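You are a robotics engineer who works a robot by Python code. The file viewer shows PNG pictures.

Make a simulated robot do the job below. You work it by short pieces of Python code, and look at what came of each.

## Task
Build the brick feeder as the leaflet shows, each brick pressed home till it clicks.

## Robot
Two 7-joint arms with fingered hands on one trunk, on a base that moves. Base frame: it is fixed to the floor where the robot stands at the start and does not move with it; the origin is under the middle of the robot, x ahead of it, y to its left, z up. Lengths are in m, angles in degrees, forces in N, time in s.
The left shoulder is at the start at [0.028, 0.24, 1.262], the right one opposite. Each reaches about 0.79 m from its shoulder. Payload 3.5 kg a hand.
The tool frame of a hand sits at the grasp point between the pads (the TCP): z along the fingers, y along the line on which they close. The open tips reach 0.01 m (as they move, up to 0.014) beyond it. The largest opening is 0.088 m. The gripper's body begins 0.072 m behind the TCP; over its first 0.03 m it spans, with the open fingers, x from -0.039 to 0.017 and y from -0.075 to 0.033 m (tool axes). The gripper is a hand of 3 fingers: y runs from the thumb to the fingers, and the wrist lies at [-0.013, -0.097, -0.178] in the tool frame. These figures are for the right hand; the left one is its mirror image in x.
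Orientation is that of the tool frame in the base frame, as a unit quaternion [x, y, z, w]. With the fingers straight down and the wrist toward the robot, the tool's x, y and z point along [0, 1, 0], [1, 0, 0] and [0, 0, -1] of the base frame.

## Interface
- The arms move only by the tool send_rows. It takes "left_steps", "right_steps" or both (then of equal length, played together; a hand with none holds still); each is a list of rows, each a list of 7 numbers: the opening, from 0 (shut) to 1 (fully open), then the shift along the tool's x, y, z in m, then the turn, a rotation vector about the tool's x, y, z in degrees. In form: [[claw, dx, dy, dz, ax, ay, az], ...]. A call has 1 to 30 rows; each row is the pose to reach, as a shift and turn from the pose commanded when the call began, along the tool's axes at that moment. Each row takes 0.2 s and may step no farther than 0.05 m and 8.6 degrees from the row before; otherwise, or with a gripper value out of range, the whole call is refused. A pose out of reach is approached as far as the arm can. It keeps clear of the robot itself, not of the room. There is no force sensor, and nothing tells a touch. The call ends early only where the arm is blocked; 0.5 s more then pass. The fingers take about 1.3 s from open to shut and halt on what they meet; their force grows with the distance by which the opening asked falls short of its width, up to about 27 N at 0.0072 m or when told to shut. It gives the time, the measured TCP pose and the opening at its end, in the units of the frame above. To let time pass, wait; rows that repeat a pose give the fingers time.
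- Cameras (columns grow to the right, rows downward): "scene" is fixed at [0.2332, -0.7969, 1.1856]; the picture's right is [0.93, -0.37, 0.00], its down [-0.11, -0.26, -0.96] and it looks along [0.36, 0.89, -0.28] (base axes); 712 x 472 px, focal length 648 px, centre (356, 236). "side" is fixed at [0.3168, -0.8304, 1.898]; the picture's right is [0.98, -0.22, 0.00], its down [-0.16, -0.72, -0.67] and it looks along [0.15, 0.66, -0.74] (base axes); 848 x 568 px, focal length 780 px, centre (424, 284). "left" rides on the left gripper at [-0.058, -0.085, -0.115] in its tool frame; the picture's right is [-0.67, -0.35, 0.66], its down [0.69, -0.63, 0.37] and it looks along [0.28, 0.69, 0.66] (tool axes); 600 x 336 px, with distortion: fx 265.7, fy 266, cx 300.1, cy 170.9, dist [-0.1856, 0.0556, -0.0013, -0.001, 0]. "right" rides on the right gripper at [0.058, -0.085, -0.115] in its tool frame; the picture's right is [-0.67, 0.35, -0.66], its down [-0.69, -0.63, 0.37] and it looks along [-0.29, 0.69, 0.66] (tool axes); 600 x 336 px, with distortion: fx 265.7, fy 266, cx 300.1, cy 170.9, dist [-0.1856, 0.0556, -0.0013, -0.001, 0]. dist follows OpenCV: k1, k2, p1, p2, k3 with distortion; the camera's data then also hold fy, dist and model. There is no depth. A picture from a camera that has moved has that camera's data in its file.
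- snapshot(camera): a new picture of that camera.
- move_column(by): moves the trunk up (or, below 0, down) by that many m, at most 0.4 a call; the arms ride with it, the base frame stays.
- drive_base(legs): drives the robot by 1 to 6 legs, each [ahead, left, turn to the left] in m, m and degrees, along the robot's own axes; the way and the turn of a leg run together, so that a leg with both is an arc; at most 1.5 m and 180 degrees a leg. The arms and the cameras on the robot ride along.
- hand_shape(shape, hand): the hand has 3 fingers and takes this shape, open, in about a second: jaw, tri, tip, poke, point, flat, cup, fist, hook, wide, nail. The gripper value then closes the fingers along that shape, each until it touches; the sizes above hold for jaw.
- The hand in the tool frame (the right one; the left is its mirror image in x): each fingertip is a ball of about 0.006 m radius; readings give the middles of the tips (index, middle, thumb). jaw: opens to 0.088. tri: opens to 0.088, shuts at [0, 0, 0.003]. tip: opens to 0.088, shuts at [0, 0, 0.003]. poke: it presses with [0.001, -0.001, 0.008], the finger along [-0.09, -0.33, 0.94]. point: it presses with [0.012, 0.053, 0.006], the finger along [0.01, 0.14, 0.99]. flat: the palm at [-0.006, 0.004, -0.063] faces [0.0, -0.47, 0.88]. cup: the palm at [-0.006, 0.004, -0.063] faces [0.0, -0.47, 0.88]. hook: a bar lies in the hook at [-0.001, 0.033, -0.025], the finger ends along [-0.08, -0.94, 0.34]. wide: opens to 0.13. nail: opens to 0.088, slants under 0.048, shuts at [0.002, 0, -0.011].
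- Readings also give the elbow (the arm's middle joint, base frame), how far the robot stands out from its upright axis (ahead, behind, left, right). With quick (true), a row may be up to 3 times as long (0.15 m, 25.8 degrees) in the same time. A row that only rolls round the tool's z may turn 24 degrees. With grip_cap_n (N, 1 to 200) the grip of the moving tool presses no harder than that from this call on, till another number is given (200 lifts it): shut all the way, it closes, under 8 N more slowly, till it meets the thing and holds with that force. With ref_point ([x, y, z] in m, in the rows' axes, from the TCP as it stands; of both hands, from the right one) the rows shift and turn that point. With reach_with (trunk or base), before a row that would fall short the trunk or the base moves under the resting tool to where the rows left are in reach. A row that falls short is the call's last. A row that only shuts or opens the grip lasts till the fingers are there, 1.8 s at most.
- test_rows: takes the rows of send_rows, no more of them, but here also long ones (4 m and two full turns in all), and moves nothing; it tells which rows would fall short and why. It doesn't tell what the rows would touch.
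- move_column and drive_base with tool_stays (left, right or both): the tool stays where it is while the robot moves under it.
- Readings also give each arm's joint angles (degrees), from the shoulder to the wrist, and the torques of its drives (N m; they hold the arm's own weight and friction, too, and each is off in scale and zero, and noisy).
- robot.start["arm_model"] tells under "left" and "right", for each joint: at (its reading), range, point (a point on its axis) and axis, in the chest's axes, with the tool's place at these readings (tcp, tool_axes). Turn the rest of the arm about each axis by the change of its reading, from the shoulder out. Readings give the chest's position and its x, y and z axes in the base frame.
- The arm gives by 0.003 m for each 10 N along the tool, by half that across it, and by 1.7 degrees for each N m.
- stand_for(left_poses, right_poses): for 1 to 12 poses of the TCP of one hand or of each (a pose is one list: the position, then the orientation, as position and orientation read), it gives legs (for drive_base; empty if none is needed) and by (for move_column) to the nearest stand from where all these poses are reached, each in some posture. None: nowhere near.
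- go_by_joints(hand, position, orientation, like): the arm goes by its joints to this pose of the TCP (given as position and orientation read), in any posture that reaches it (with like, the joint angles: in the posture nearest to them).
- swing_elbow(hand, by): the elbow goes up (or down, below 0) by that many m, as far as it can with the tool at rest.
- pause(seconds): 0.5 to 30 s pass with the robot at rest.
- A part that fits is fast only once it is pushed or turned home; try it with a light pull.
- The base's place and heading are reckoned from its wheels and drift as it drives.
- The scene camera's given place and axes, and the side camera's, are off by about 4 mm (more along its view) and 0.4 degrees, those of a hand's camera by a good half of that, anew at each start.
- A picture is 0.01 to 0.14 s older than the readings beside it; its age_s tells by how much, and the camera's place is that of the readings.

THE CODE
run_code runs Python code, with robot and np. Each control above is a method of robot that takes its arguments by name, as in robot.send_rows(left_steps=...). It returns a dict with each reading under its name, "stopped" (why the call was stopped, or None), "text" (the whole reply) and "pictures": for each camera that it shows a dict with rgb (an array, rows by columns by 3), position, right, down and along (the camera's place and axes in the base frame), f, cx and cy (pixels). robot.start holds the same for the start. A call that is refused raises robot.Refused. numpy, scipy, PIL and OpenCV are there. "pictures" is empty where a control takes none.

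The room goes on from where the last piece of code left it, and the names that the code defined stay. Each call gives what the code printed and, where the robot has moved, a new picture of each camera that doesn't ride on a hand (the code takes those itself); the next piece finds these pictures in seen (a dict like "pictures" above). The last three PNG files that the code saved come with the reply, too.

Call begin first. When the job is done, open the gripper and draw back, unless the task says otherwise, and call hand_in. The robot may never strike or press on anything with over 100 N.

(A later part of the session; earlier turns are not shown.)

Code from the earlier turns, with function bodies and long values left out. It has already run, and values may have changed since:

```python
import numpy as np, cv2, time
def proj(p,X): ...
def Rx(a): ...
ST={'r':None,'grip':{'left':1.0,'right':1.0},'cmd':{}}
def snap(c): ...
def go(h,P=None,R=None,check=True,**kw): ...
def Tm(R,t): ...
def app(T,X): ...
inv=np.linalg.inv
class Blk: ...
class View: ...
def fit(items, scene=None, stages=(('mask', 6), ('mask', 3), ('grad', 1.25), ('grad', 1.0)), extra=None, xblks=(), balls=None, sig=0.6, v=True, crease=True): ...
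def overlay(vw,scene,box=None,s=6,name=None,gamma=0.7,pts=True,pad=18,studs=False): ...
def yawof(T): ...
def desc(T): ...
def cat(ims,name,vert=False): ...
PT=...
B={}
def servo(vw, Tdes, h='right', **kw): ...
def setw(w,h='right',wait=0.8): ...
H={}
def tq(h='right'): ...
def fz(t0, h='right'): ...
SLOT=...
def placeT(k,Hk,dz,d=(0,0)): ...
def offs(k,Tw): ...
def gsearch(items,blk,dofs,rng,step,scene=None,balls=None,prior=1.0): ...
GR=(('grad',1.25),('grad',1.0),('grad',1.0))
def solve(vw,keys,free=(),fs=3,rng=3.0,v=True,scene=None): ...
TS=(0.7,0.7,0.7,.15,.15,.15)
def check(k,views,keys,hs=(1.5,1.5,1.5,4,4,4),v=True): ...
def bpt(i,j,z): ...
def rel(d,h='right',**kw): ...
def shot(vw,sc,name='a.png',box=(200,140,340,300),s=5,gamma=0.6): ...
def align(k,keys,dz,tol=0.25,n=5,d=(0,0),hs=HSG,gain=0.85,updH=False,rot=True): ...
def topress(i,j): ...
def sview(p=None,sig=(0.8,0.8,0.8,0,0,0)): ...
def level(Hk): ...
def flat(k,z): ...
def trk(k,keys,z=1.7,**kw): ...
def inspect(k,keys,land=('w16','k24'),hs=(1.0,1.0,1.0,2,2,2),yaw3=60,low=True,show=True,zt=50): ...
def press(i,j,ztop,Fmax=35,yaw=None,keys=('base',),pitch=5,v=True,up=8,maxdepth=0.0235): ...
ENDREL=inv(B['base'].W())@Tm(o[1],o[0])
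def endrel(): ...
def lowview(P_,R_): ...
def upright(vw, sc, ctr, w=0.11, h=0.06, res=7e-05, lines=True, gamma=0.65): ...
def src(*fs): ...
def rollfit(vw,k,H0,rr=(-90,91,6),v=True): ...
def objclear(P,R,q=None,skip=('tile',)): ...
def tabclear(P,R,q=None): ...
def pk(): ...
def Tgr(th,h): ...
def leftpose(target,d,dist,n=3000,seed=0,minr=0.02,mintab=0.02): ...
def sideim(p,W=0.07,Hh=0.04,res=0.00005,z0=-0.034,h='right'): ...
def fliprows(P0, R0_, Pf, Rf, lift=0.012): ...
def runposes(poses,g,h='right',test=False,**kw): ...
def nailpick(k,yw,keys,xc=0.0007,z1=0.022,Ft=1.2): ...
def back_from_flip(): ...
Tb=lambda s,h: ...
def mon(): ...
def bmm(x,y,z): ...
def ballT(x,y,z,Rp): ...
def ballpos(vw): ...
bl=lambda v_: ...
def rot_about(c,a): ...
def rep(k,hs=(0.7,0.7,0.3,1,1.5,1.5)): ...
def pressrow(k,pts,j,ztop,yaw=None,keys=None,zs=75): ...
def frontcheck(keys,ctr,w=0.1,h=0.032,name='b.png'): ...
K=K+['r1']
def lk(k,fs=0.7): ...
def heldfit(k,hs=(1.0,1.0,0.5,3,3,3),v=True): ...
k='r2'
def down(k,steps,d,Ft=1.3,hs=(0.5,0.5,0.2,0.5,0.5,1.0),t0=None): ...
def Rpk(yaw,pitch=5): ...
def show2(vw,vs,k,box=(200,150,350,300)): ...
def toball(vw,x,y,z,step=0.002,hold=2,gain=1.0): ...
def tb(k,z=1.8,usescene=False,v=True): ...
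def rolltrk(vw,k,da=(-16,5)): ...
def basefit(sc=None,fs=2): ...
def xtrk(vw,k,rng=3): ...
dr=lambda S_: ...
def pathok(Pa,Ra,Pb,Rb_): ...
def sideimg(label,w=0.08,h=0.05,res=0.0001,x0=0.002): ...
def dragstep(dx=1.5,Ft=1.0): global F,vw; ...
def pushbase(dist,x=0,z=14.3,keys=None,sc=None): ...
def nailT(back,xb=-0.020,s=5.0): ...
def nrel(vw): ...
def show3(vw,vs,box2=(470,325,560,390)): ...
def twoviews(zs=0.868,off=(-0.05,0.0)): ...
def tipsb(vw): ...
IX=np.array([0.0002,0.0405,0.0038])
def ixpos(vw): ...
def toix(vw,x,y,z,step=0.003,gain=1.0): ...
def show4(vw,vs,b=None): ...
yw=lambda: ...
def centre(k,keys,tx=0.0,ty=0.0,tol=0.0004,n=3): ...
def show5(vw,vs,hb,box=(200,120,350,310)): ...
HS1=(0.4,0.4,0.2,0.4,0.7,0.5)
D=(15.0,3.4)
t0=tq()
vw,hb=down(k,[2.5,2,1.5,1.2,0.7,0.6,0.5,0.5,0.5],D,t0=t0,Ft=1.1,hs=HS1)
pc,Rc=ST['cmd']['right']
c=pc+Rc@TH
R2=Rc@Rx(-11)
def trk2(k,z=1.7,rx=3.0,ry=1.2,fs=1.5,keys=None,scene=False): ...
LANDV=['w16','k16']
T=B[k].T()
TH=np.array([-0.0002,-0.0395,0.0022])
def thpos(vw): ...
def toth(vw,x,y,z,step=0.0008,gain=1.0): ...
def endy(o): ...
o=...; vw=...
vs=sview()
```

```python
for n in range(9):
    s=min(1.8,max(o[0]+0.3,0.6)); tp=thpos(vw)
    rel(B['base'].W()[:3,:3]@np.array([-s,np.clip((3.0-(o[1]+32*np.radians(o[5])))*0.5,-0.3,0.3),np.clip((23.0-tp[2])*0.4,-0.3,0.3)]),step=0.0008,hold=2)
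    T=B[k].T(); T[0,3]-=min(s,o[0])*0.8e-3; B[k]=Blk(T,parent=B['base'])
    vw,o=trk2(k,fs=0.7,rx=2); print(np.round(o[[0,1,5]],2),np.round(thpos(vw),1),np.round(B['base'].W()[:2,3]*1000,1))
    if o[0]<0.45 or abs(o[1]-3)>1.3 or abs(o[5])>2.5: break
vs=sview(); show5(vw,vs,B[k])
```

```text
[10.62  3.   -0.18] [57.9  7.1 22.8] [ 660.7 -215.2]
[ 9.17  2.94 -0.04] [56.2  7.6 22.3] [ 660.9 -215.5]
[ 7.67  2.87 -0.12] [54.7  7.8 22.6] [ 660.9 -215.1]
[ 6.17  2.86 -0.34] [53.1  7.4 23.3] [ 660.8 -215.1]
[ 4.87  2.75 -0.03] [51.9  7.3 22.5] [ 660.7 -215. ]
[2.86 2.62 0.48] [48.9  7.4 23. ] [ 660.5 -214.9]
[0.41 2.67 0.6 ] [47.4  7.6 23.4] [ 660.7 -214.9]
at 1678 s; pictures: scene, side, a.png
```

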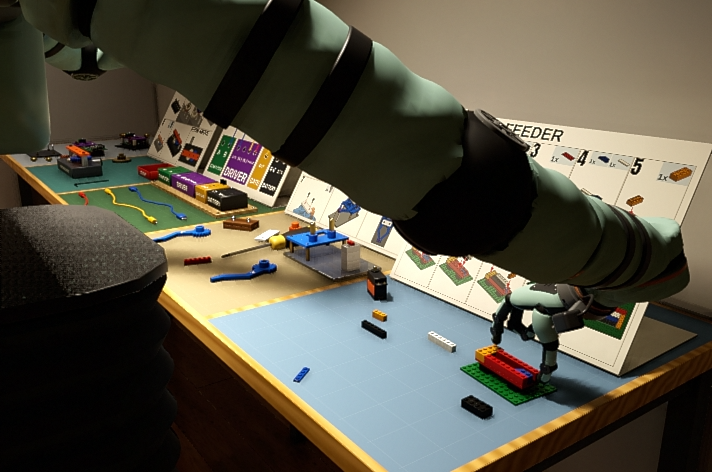

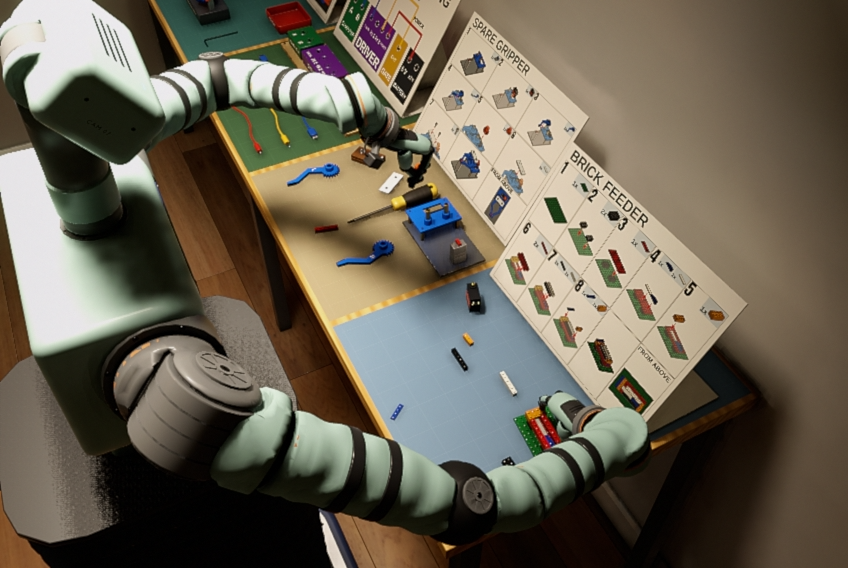

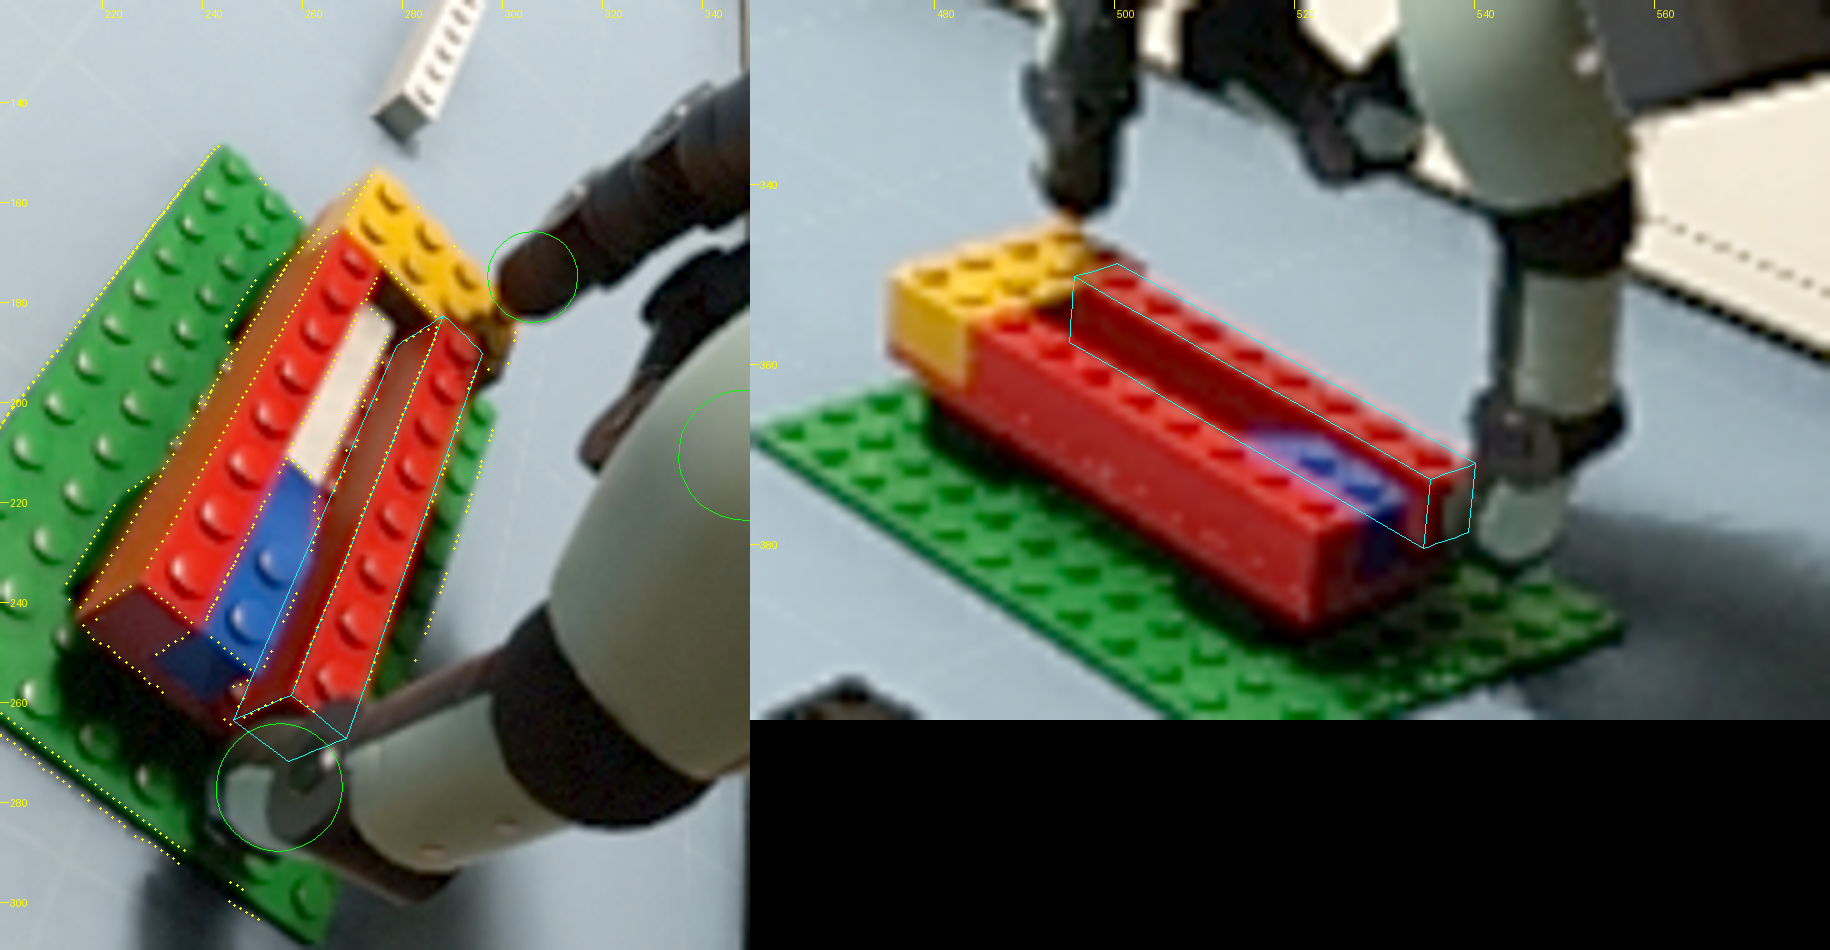

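```python
Rb=B['base'].W()[:3,:3]
rel(Rb@np.array([4,0,0]),step=0.001,hold=1); rel([0,0,25],step=0.006,hold=1)
topress(6.5,4); yb=yawof(B['base'].W())+90; Rp=Rpk(yb,3); Td=ballT(8,21,38,Rp)
go('right',Td[:3,3],Rp,step=0.012,hold=2,v=False); LANDV=['w16','k16','k24']
vw,o=trk2(k,fs=1,rx=1); print(np.round(o[[0,1,5]],2),np.round(ballpos(vw),1))
toball(vw,8,20,29,step=0.003); vw,o=trk2(k,fs=0.5,rx=1)
toball(vw,8,18.5,24.2,step=0.002); vw,o=trk2(k,fs=0.5,rx=1); print(np.round(o[[0,1,5]],2),np.round(ballpos(vw),1))
t0=tq()
for y_,z_ in ((16.8,24.0),(15.6,23.9),(14.6,23.8)):
    toball(vw,8,y_,z_,step=0.0005,gain=0.9); vw,o=trk2(k,fs=0.7,rx=1,ry=1.8); print(np.round(o[[0,1,5]],2),np.round(ballpos(vw),1),round(fz(t0),1),np.round(B['base'].W()[:2,3]*1000,1))
vs=sview(); show5(vw,vs,B[k],box=(200,150,350,300))
```

```text
[-0.2   1.2   1.34] [ 9.4 20.  37.1]
[-0.63  2.75  1.02] [ 8.3 18.  24.1]
[-0.64  2.81  1.15] [ 8.3 16.8 24. ] 0.0 [ 660.9 -215.4]
[-0.63  2.57  1.  ] [ 7.9 15.5 24.4] -0.1 [ 660.9 -215.5]
[-0.6   2.21  0.67] [ 7.6 15.3 23.3] 0.1 [ 660.8 -215.5]
at 1693 s; pictures: scene, side, a.png
```

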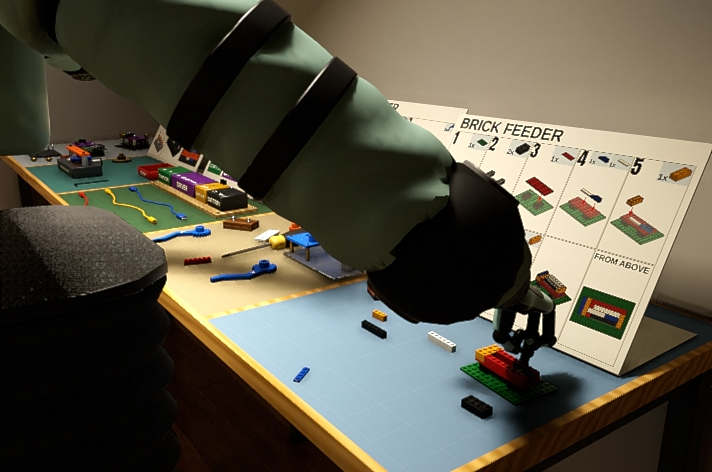

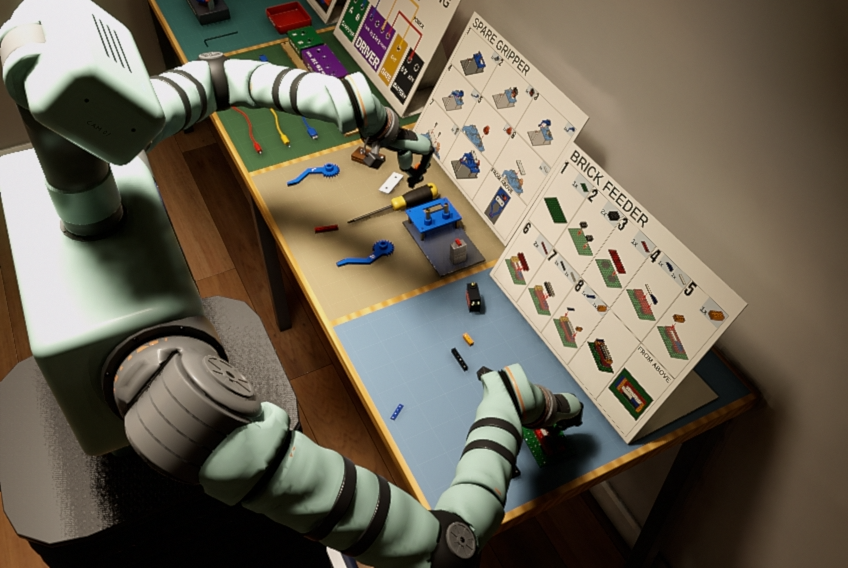

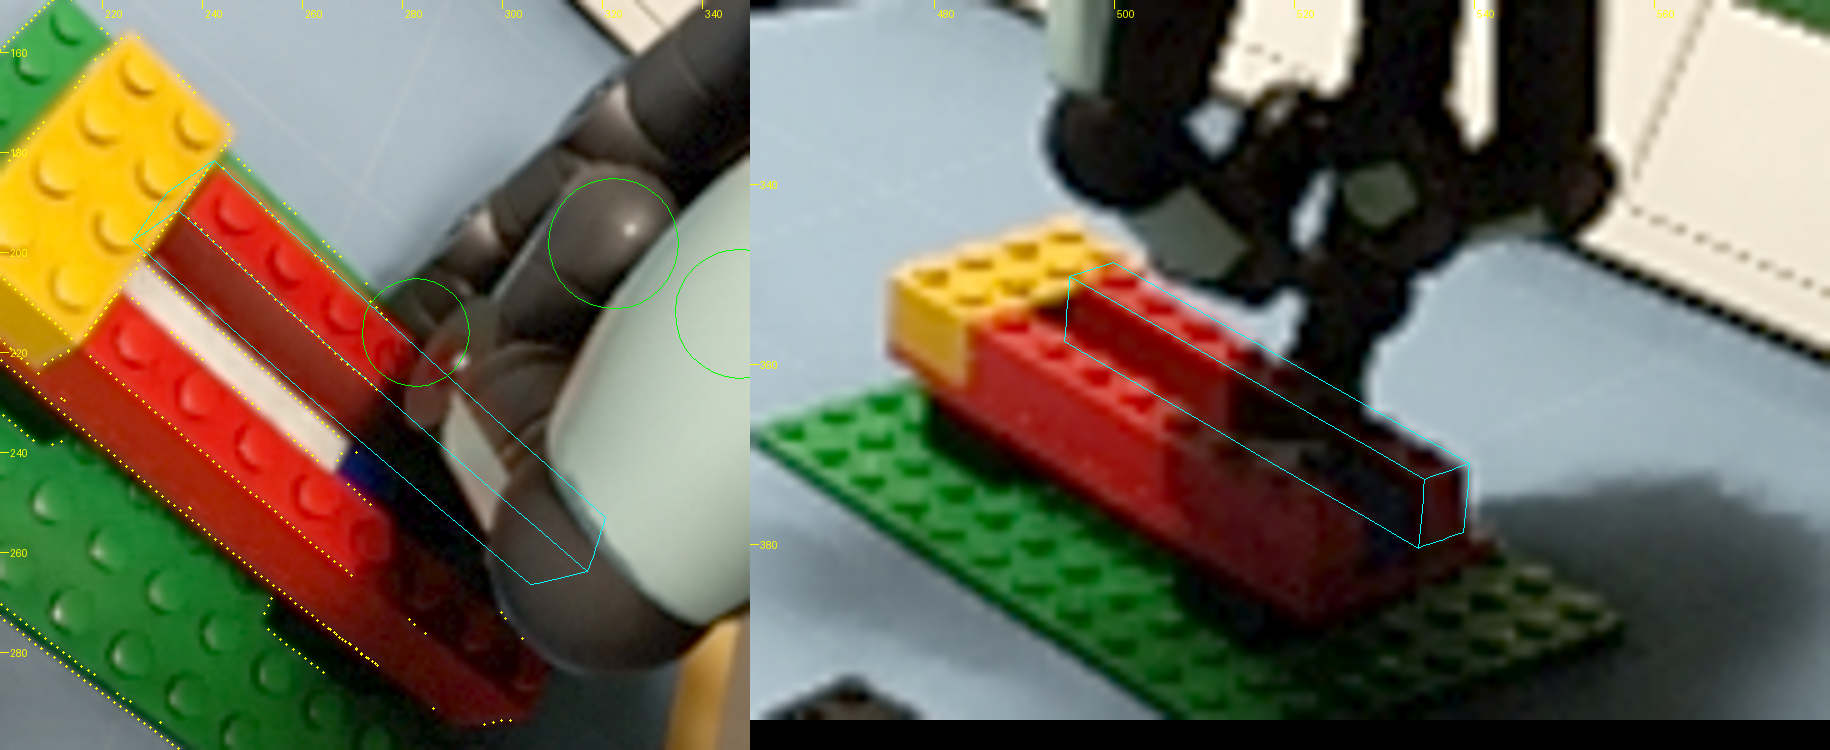

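```python
b0=B['base'].W()[:3,3].copy()
for n in range(5):
    bp_=ballpos(vw)
    rel(Rb@np.array([0,-0.9,np.clip((23.6-bp_[2])*0.3,-0.2,0.1)]),step=0.0005,hold=2)
    T=B[k].T(); T[1,3]-=min(0.0007,max(o[1],0)*1e-3); B[k]=Blk(T,parent=B['base'])
    vw,o=trk2(k,fs=1.0,rx=0.6,ry=1.5); db=(Rb.T@(B['base'].W()[:3,3]-b0))*1000
    print(np.round(o[[0,1,5]],2),np.round(ballpos(vw),1),round(fz(t0),1),np.round(db[:2],1))
    if db[1]<-0.9: break
vs=sview(); show5(vw,vs,B[k],box=(200,150,350,300))
```

```text
[-0.66  1.34  0.23] [ 7.2 14.2 23.9] 0.3 [-0.  0.]
[-0.62  1.18 -0.07] [ 7.4 14.7 24. ] 0.2 [-0.1 -0.9]
[-0.63  1.05 -0.29] [ 7.5 14.5 23.4] 0.8 [ 0.  -1.4]
at 1696 s; pictures: scene, side, a.png
```

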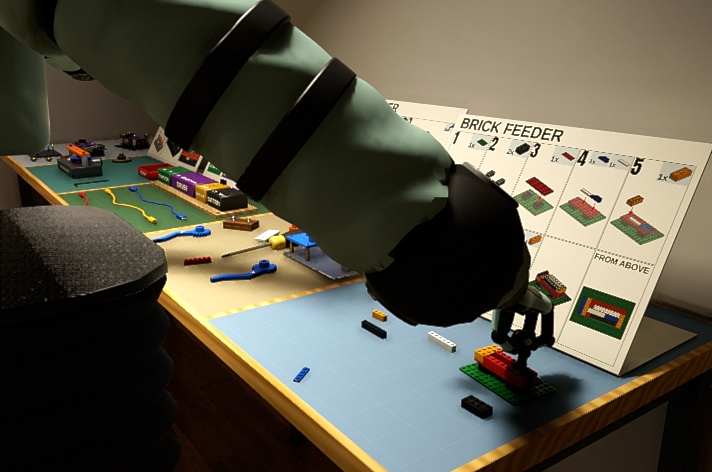

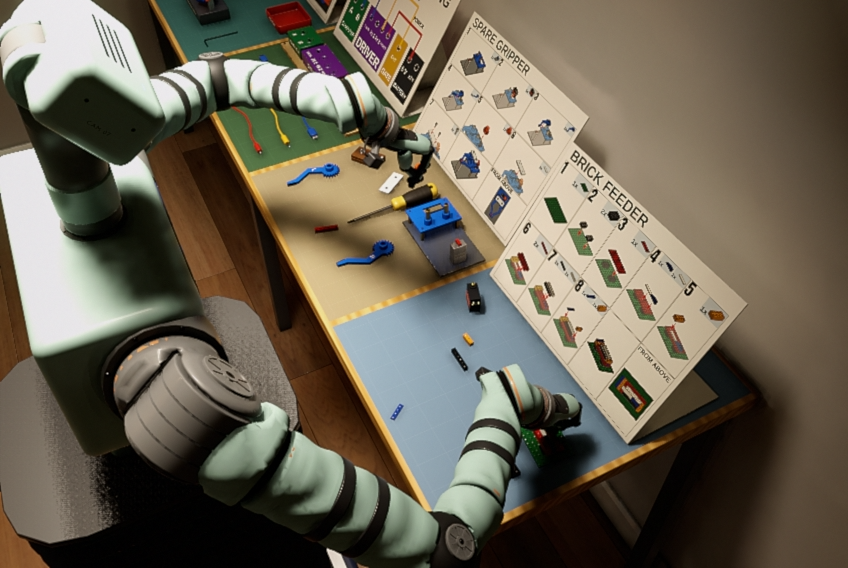

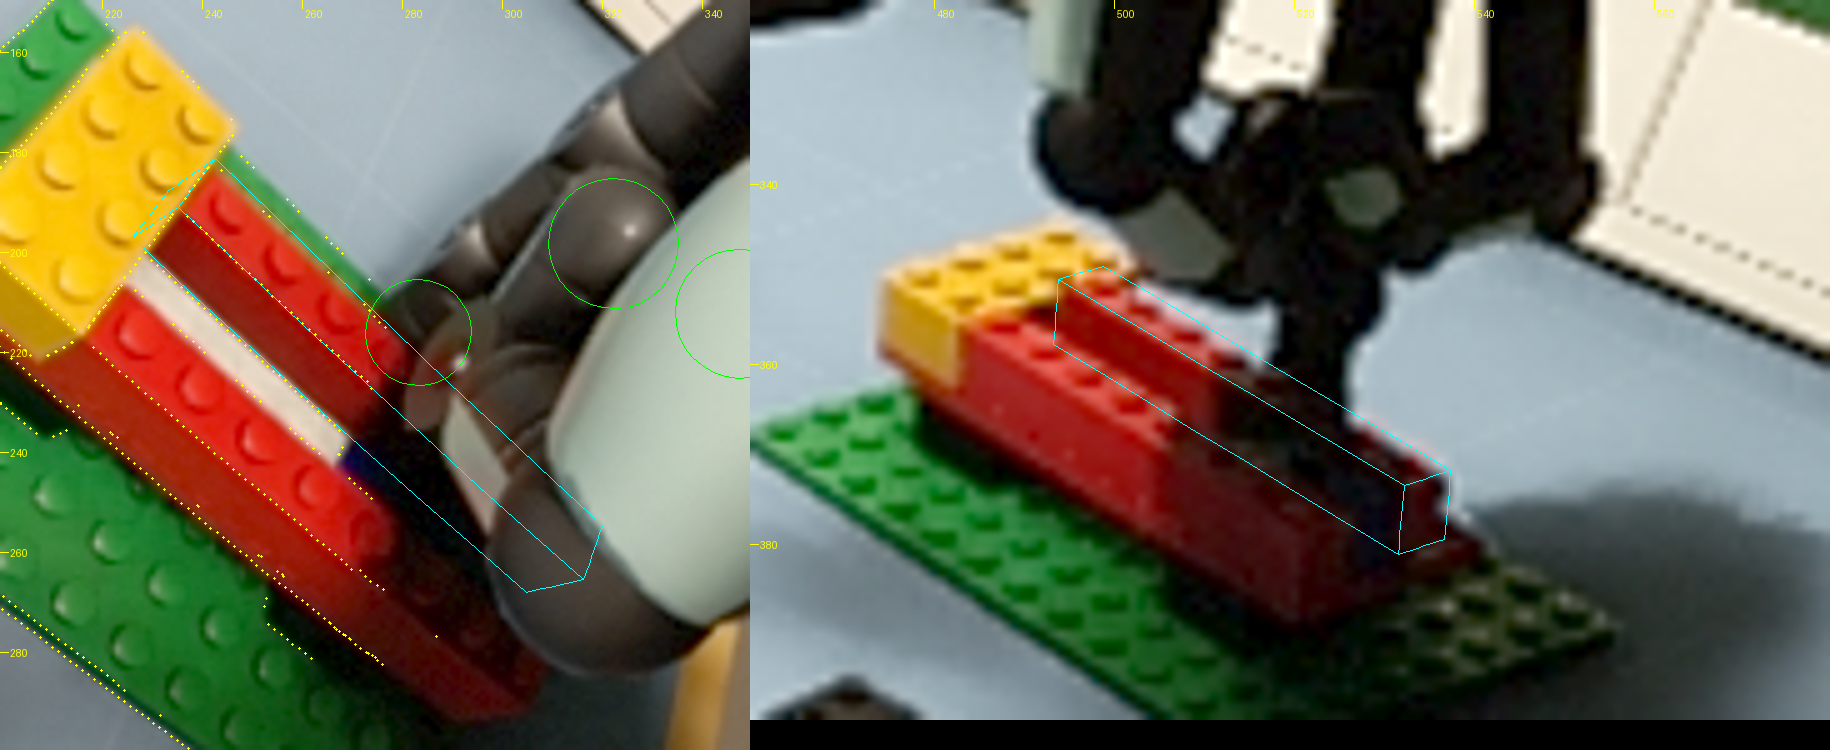

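```python
rel(Rb@np.array([0,2.5,0.3]),step=0.001,hold=1); rel([0,0,18],step=0.005,hold=1)
T=B[k].T(); T[0,3]=SLOT[k][0,3]+0.0004; T[1,3]=SLOT[k][1,3]+0.0007; B[k]=Blk(T,parent=B['base'])
b=inspect(k,K,hs=(0.7,0.8,0.7,5,1,1),low=False,yaw3=75)
va,vb=inspect.views[:2]
cat([overlay(va,[(PT[k],b)],s=8,pad=14,pts=False),overlay(vb,[(PT[k],b)],s=8,pad=14,pts=False),overlay(vb,[],box=(int(proj(vb.pic(),b.W()[:3,3][None])[0][0])-35,int(proj(vb.pic(),b.W()[:3,3][None])[0][1])-50,int(proj(vb.pic(),b.W()[:3,3][None])[0][0])+25,int(proj(vb.pic(),b.W()[:3,3][None])[0][1])+55),s=8,pts=False)],'a.png')
```

```text
r2 offs [-0.21  0.31  2.1  -3.07  0.16  0.29] sd [0.16 0.17 0.28 0.61 0.54 0.35]
base xyz mm [ 659.29 -215.5   799.32] rpy [  0.     0.   -79.76]
at 1703 s; pictures: scene, side, a.png
```

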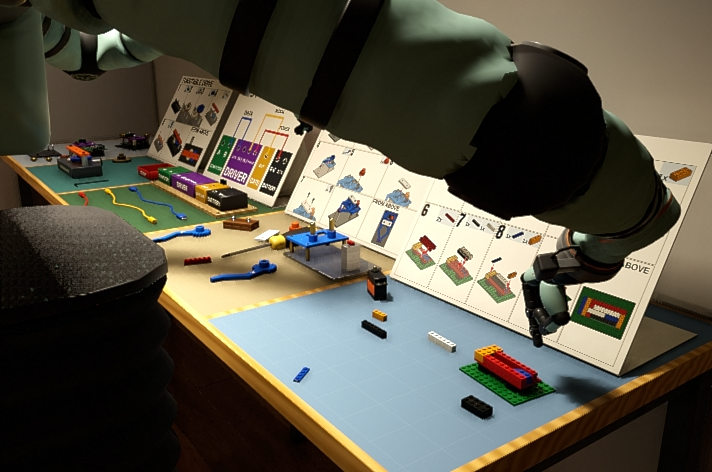

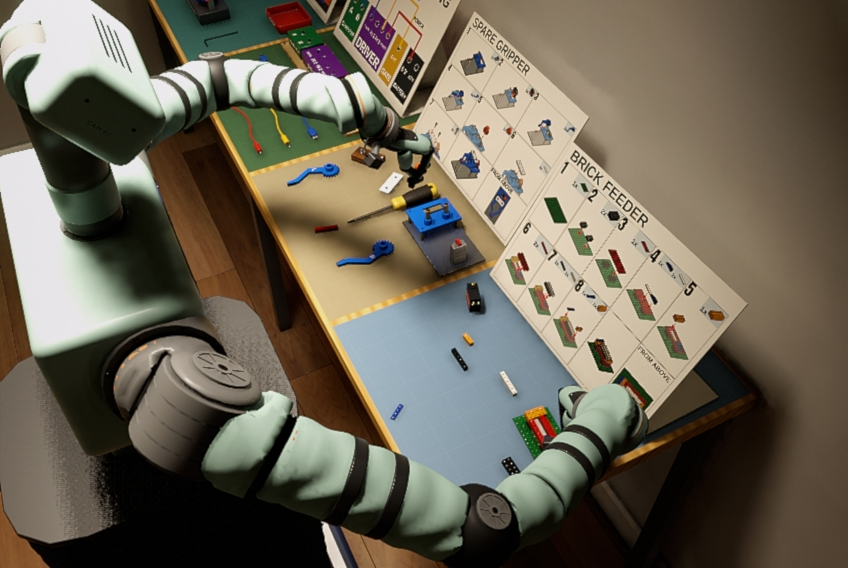

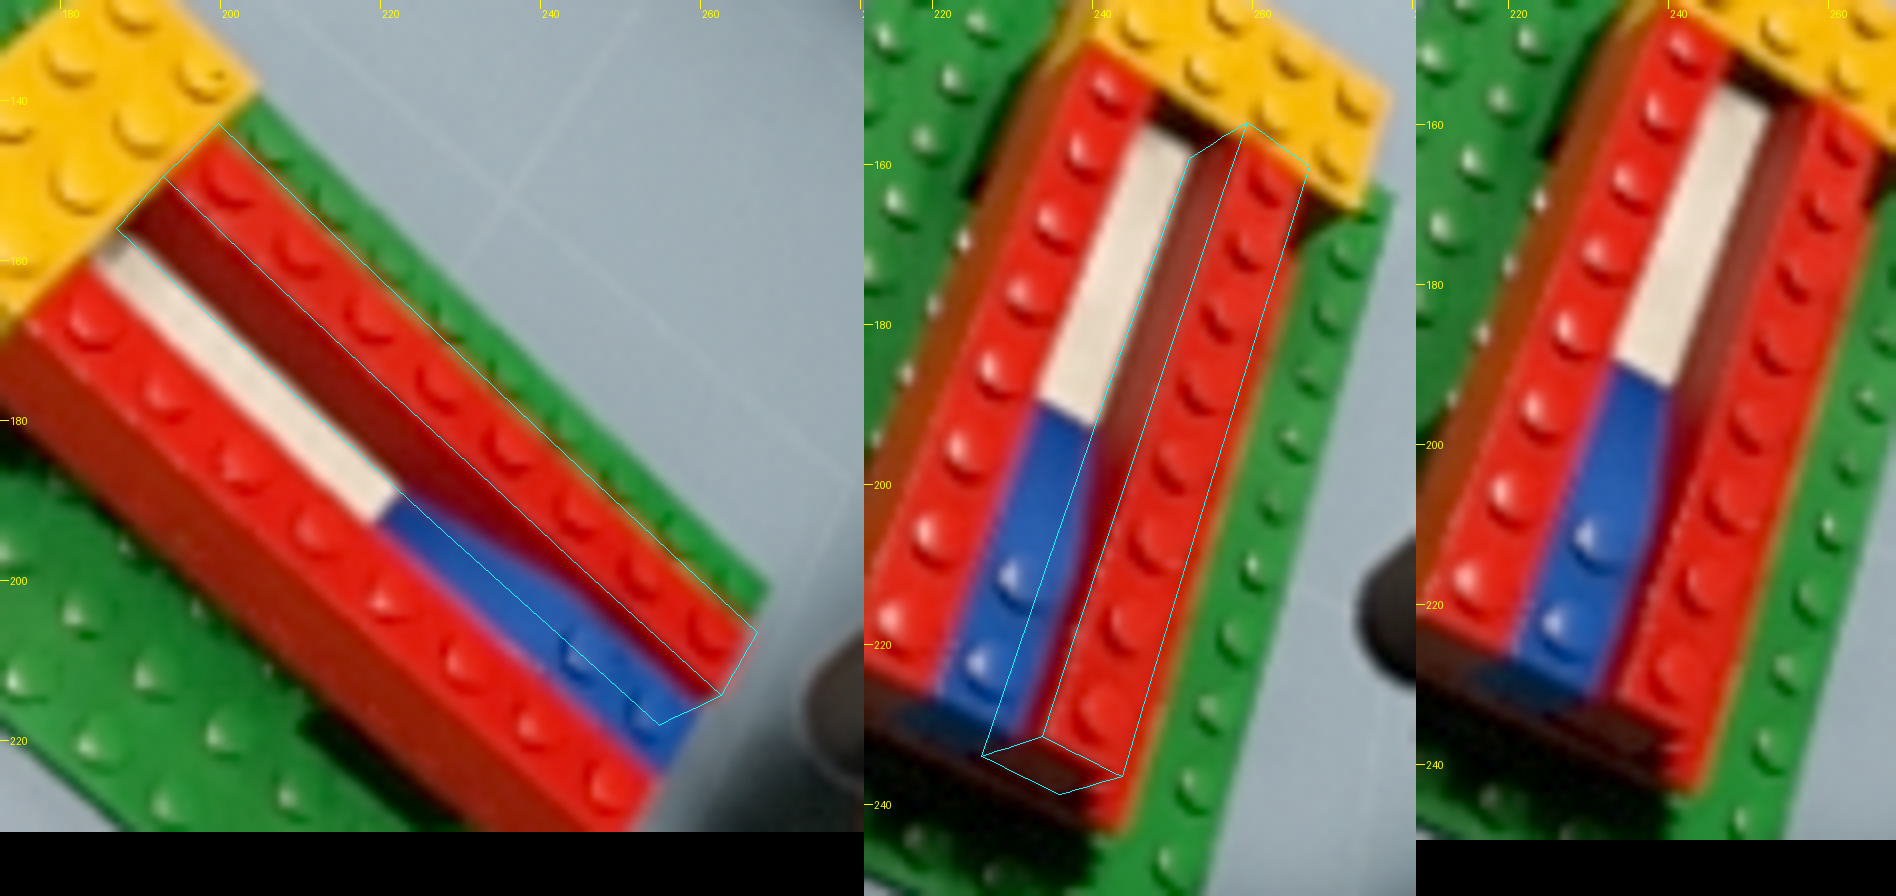

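```python
B[k]=Blk(b.T(),parent=B['base'])
def endcheck(keys,extra=(),ctr=None,w=0.05,h=0.036,name='a.png',res=0.00006):
    vl=lowview(*endrel())
    st=[(vl,PT[j],B[j]) for j in keys]; sc=[(PT[j],B[j]) for j in list(keys)+list(extra)]
    gsearch(st,vl.tool,[0,1,2],[3]*3,[.3]*3,scene=sc); fit(st,stages=GR,v=False,scene=sc)
    ctr=bmm(40,0,20) if ctr is None else ctr
    cat([upright(vl,sc,ctr,w=w,h=h,res=res,gamma=0.5),upright(vl,sc,ctr,w=w,h=h,res=res,lines=False,gamma=0.5)],name); return vl
print(desc(ENDREL)); vl=endcheck(K,[k])
```

```text
xyz mm [81.23 59.81 31.73] rpy [ 140.57   15.52 -123.41]
at 1708 s; pictures: scene, side, a.png
```

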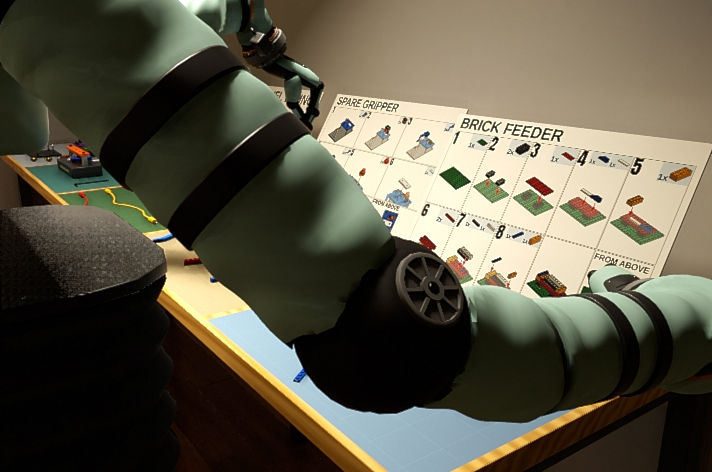

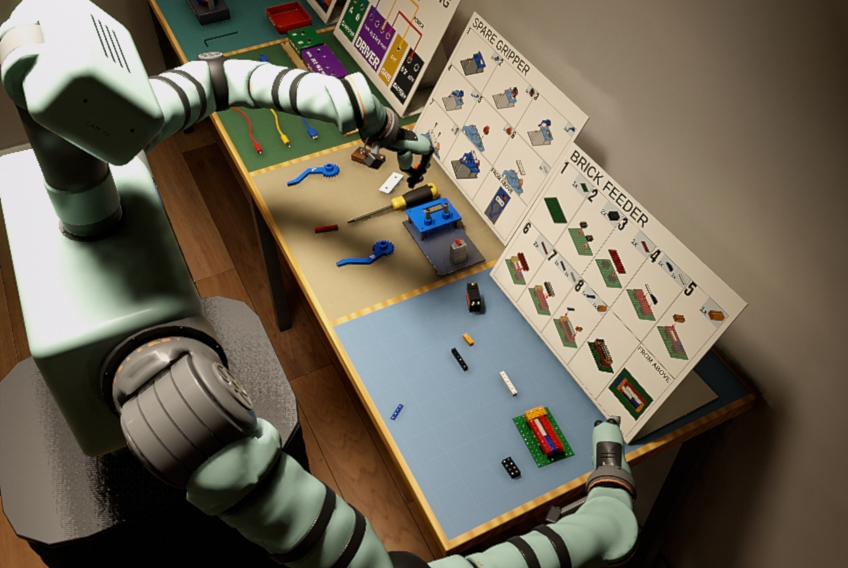

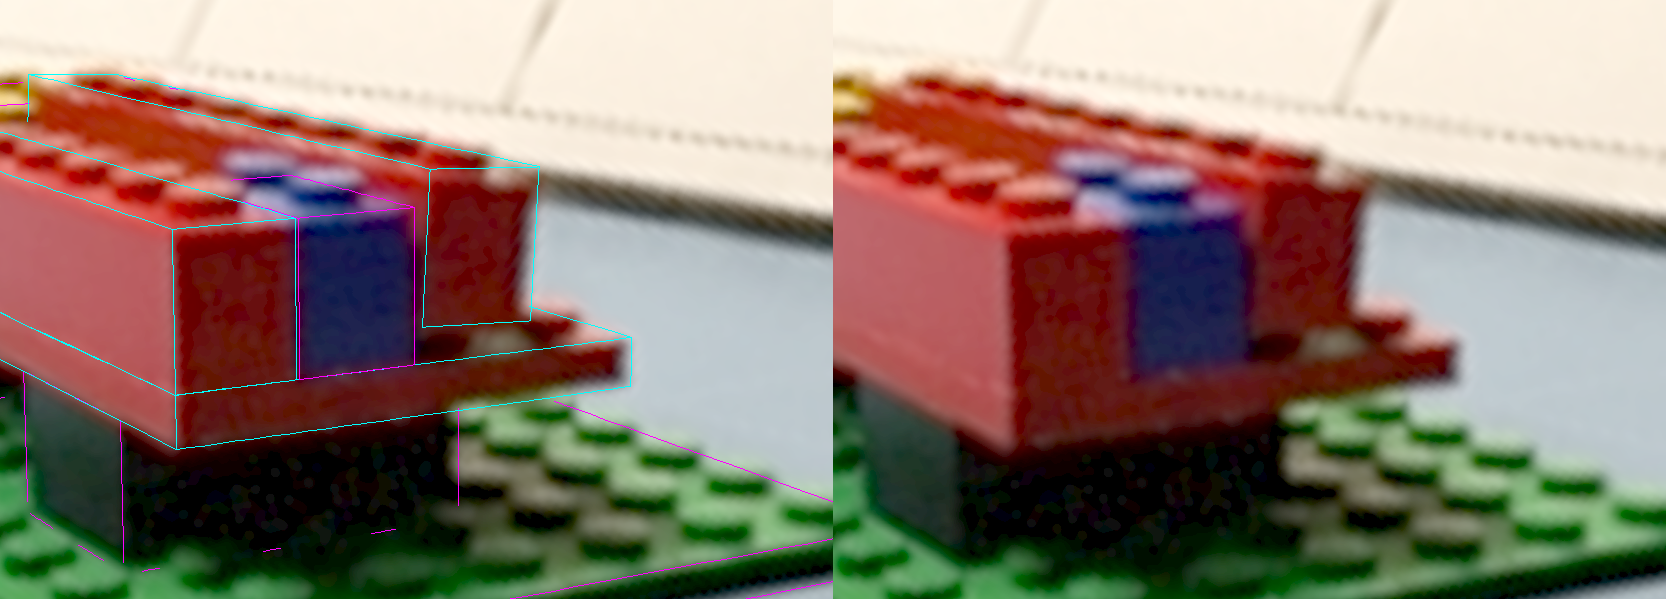

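```python
T=B[k].T(); T[:3,:3]=Rx(-2)@T[:3,:3]; T[2,3]-=0.0003; B[k]=Blk(T,parent=B['base'])
b=check(k,[va,vb,vl],K,hs=(0.5,0.5,0.5,3,0.7,0.7),v=False)
print(np.round(app(b.T(),PT[k].V)*1000,2))
sc=[(PT[j],B[j]) for j in K]+[(PT[k],b)]
cat([upright(vl,sc,bmm(40,4,22),w=0.026,h=0.022,res=0.00003,gamma=0.5),upright(vl,sc,bmm(40,4,22),w=0.026,h=0.022,res=0.00003,gamma=0.5,lines=False)],'a.png')
```

```text
r2 offs [-0.29  0.21  2.21 -3.28  0.4   0.4 ] sd [0.15 0.12 0.2  0.57 0.36 0.21]
[[-24.16   0.1   18.66]
 [ 39.64   0.54  18.2 ]
 [ 39.7    1.08  27.79]
 [-24.09   0.65  28.25]
 [-24.22   7.89  18.21]
 [ 39.58   8.32  17.76]
 [ 39.65   8.87  27.34]
 [-24.15   8.44  27.8 ]]
at 1708 s; pictures: a.png
```

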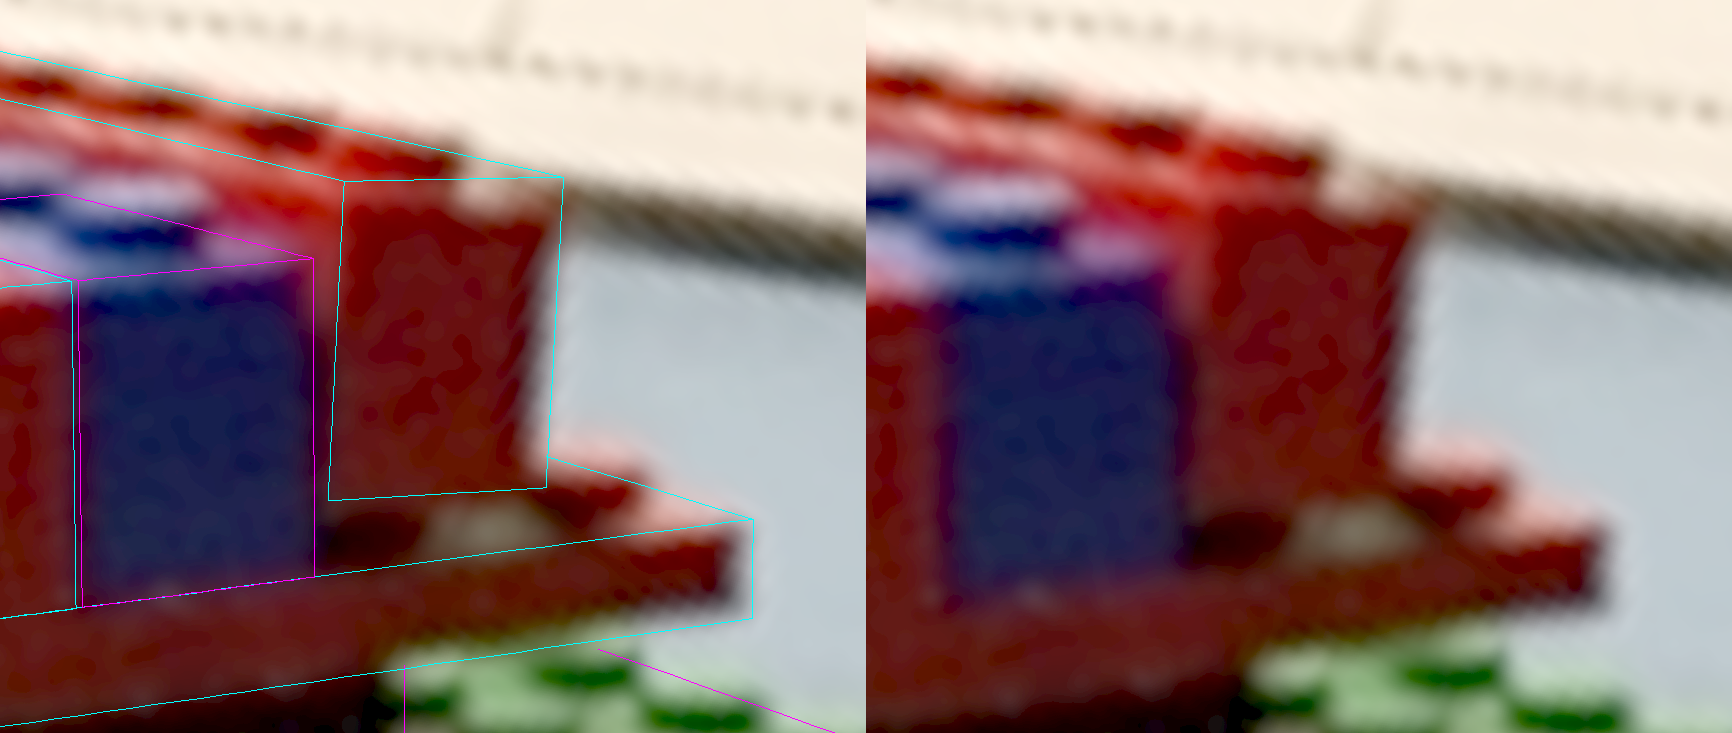

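```python
Tk=Tm(Rx(-5),[0.0081,0.0044,0.01735])@Tm(SLOT[k][:3,:3],[0,0,0]); B[k]=Blk(Tk,parent=B['base'])
yb=yawof(B['base'].W())+90; Rp=Rpk(yb,3); Rb=B['base'].W()[:3,:3]
p=ST['cmd']['right'][0]; go('right',[p[0]-0.02,p[1],0.90],v=False)
Td=ballT(8,19,60,Rp); go('right',Td[:3,3]+[0,0,0.02],Rp,v=False); Td=ballT(8,19,36,Rp); go('right',Td[:3,3],Rp,step=0.012,hold=2,v=False); print(ST['r']['right_elbow'])
vw=basefit(fs=1); toball(vw,10,17.5,28); vw=basefit(fs=0.5); toball(vw,10,16.0,24.6); vw=basefit(fs=0.5); print(np.round(ballpos(vw),1))
b0=B['base'].W()[:3,3].copy(); ims=[shot(vw,[],None,box=(215,165,295,245),s=6)]
for n in range(4):
    rel(Rb@np.array([0,-0.9,0.35]),step=0.0005,hold=2); vw=basefit(fs=1); db=(Rb.T@(B['base'].W()[:3,3]-b0))*1000
    print(np.round(ballpos(vw),1),np.round(db[:2],1)); ims.append(shot(vw,[],None,box=(215,165,295,245),s=6))
    if db[1]<-1.0: break
cat(ims[-4:],'a.png')
```

```text
[0.3287, -0.4088, 0.9839]
[ 9.9 15.9 24.8]
[ 9.8 15.5 25.2] [ 0. -0.]
[ 9.2 14.4 25.8] [ 0.1 -0.4]
[ 9.6 14.4 26.3] [ 0.3 -1.1]
at 1719 s; pictures: scene, side, a.png
```

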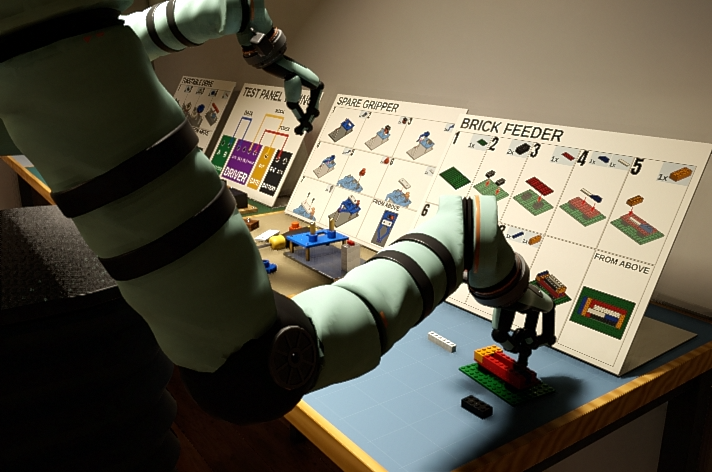

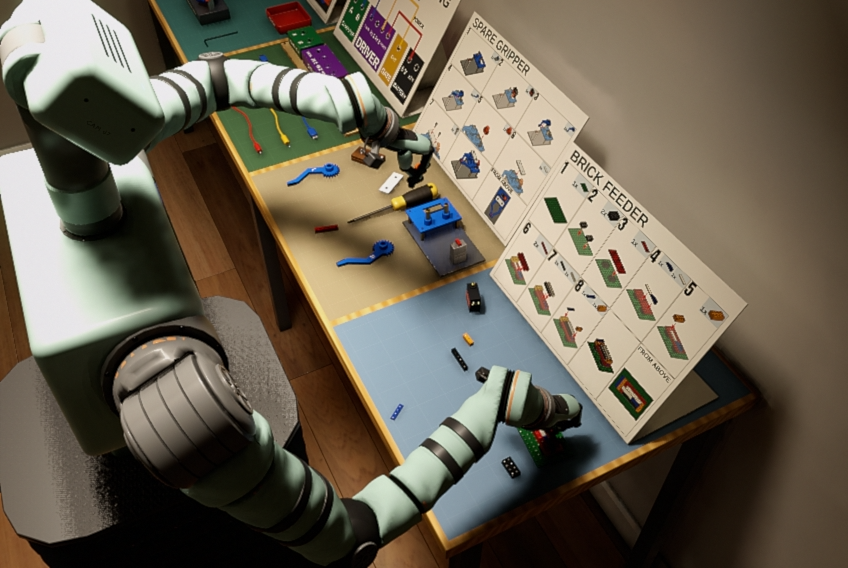

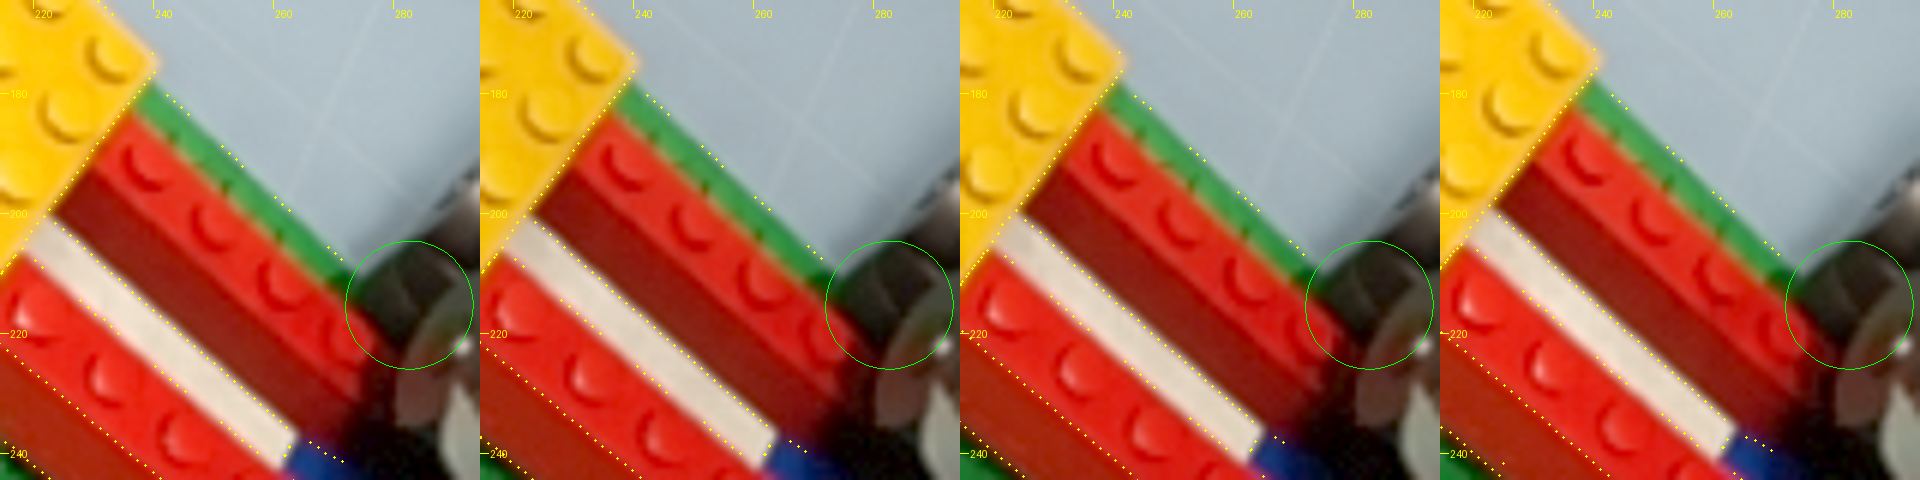

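```python
rel(Rb@np.array([0,2.5,0.3]),step=0.001,hold=1); rel([0,0,22],step=0.005,hold=1)
vw=basefit(); print(desc(B['base'].W()))
go('right',bpt(6.5,4,62),Rpk(yb+90),v=False); print(ST['r']['right_joint angles'],ST['r']['right_elbow'])
vw=pressrow(k,[(6.5,12,1.5)],4.0,27.3)
cat([shot(press.loaded,[],None,box=(220,140,330,270),s=7),shot(vw,[],None,box=(200,140,310,270),s=7)],'a.png')
```

```text
xyz mm [ 658.19 -216.22  799.32] rpy [  0.     0.   -80.45]
[40.0, 29.7, -21.7, 57.4, 108.2, -91.8, -52.6] [0.4285, -0.4441, 1.0679]
press 6.5 4.0 [(4.0, 0.9, 837.4), (8.0, 8.3, 835.1), (10.0, 10.3, 834.6), (11.0, 12.5, 834.5)] [-2.7 -1.2 14.6] [0.0024, -0.001, 0.002]
  base xyz mm [ 658.51 -207.86  799.32] rpy [  0.     0.   -80.26]
at 1740 s; pictures: scene, side, a.png
```

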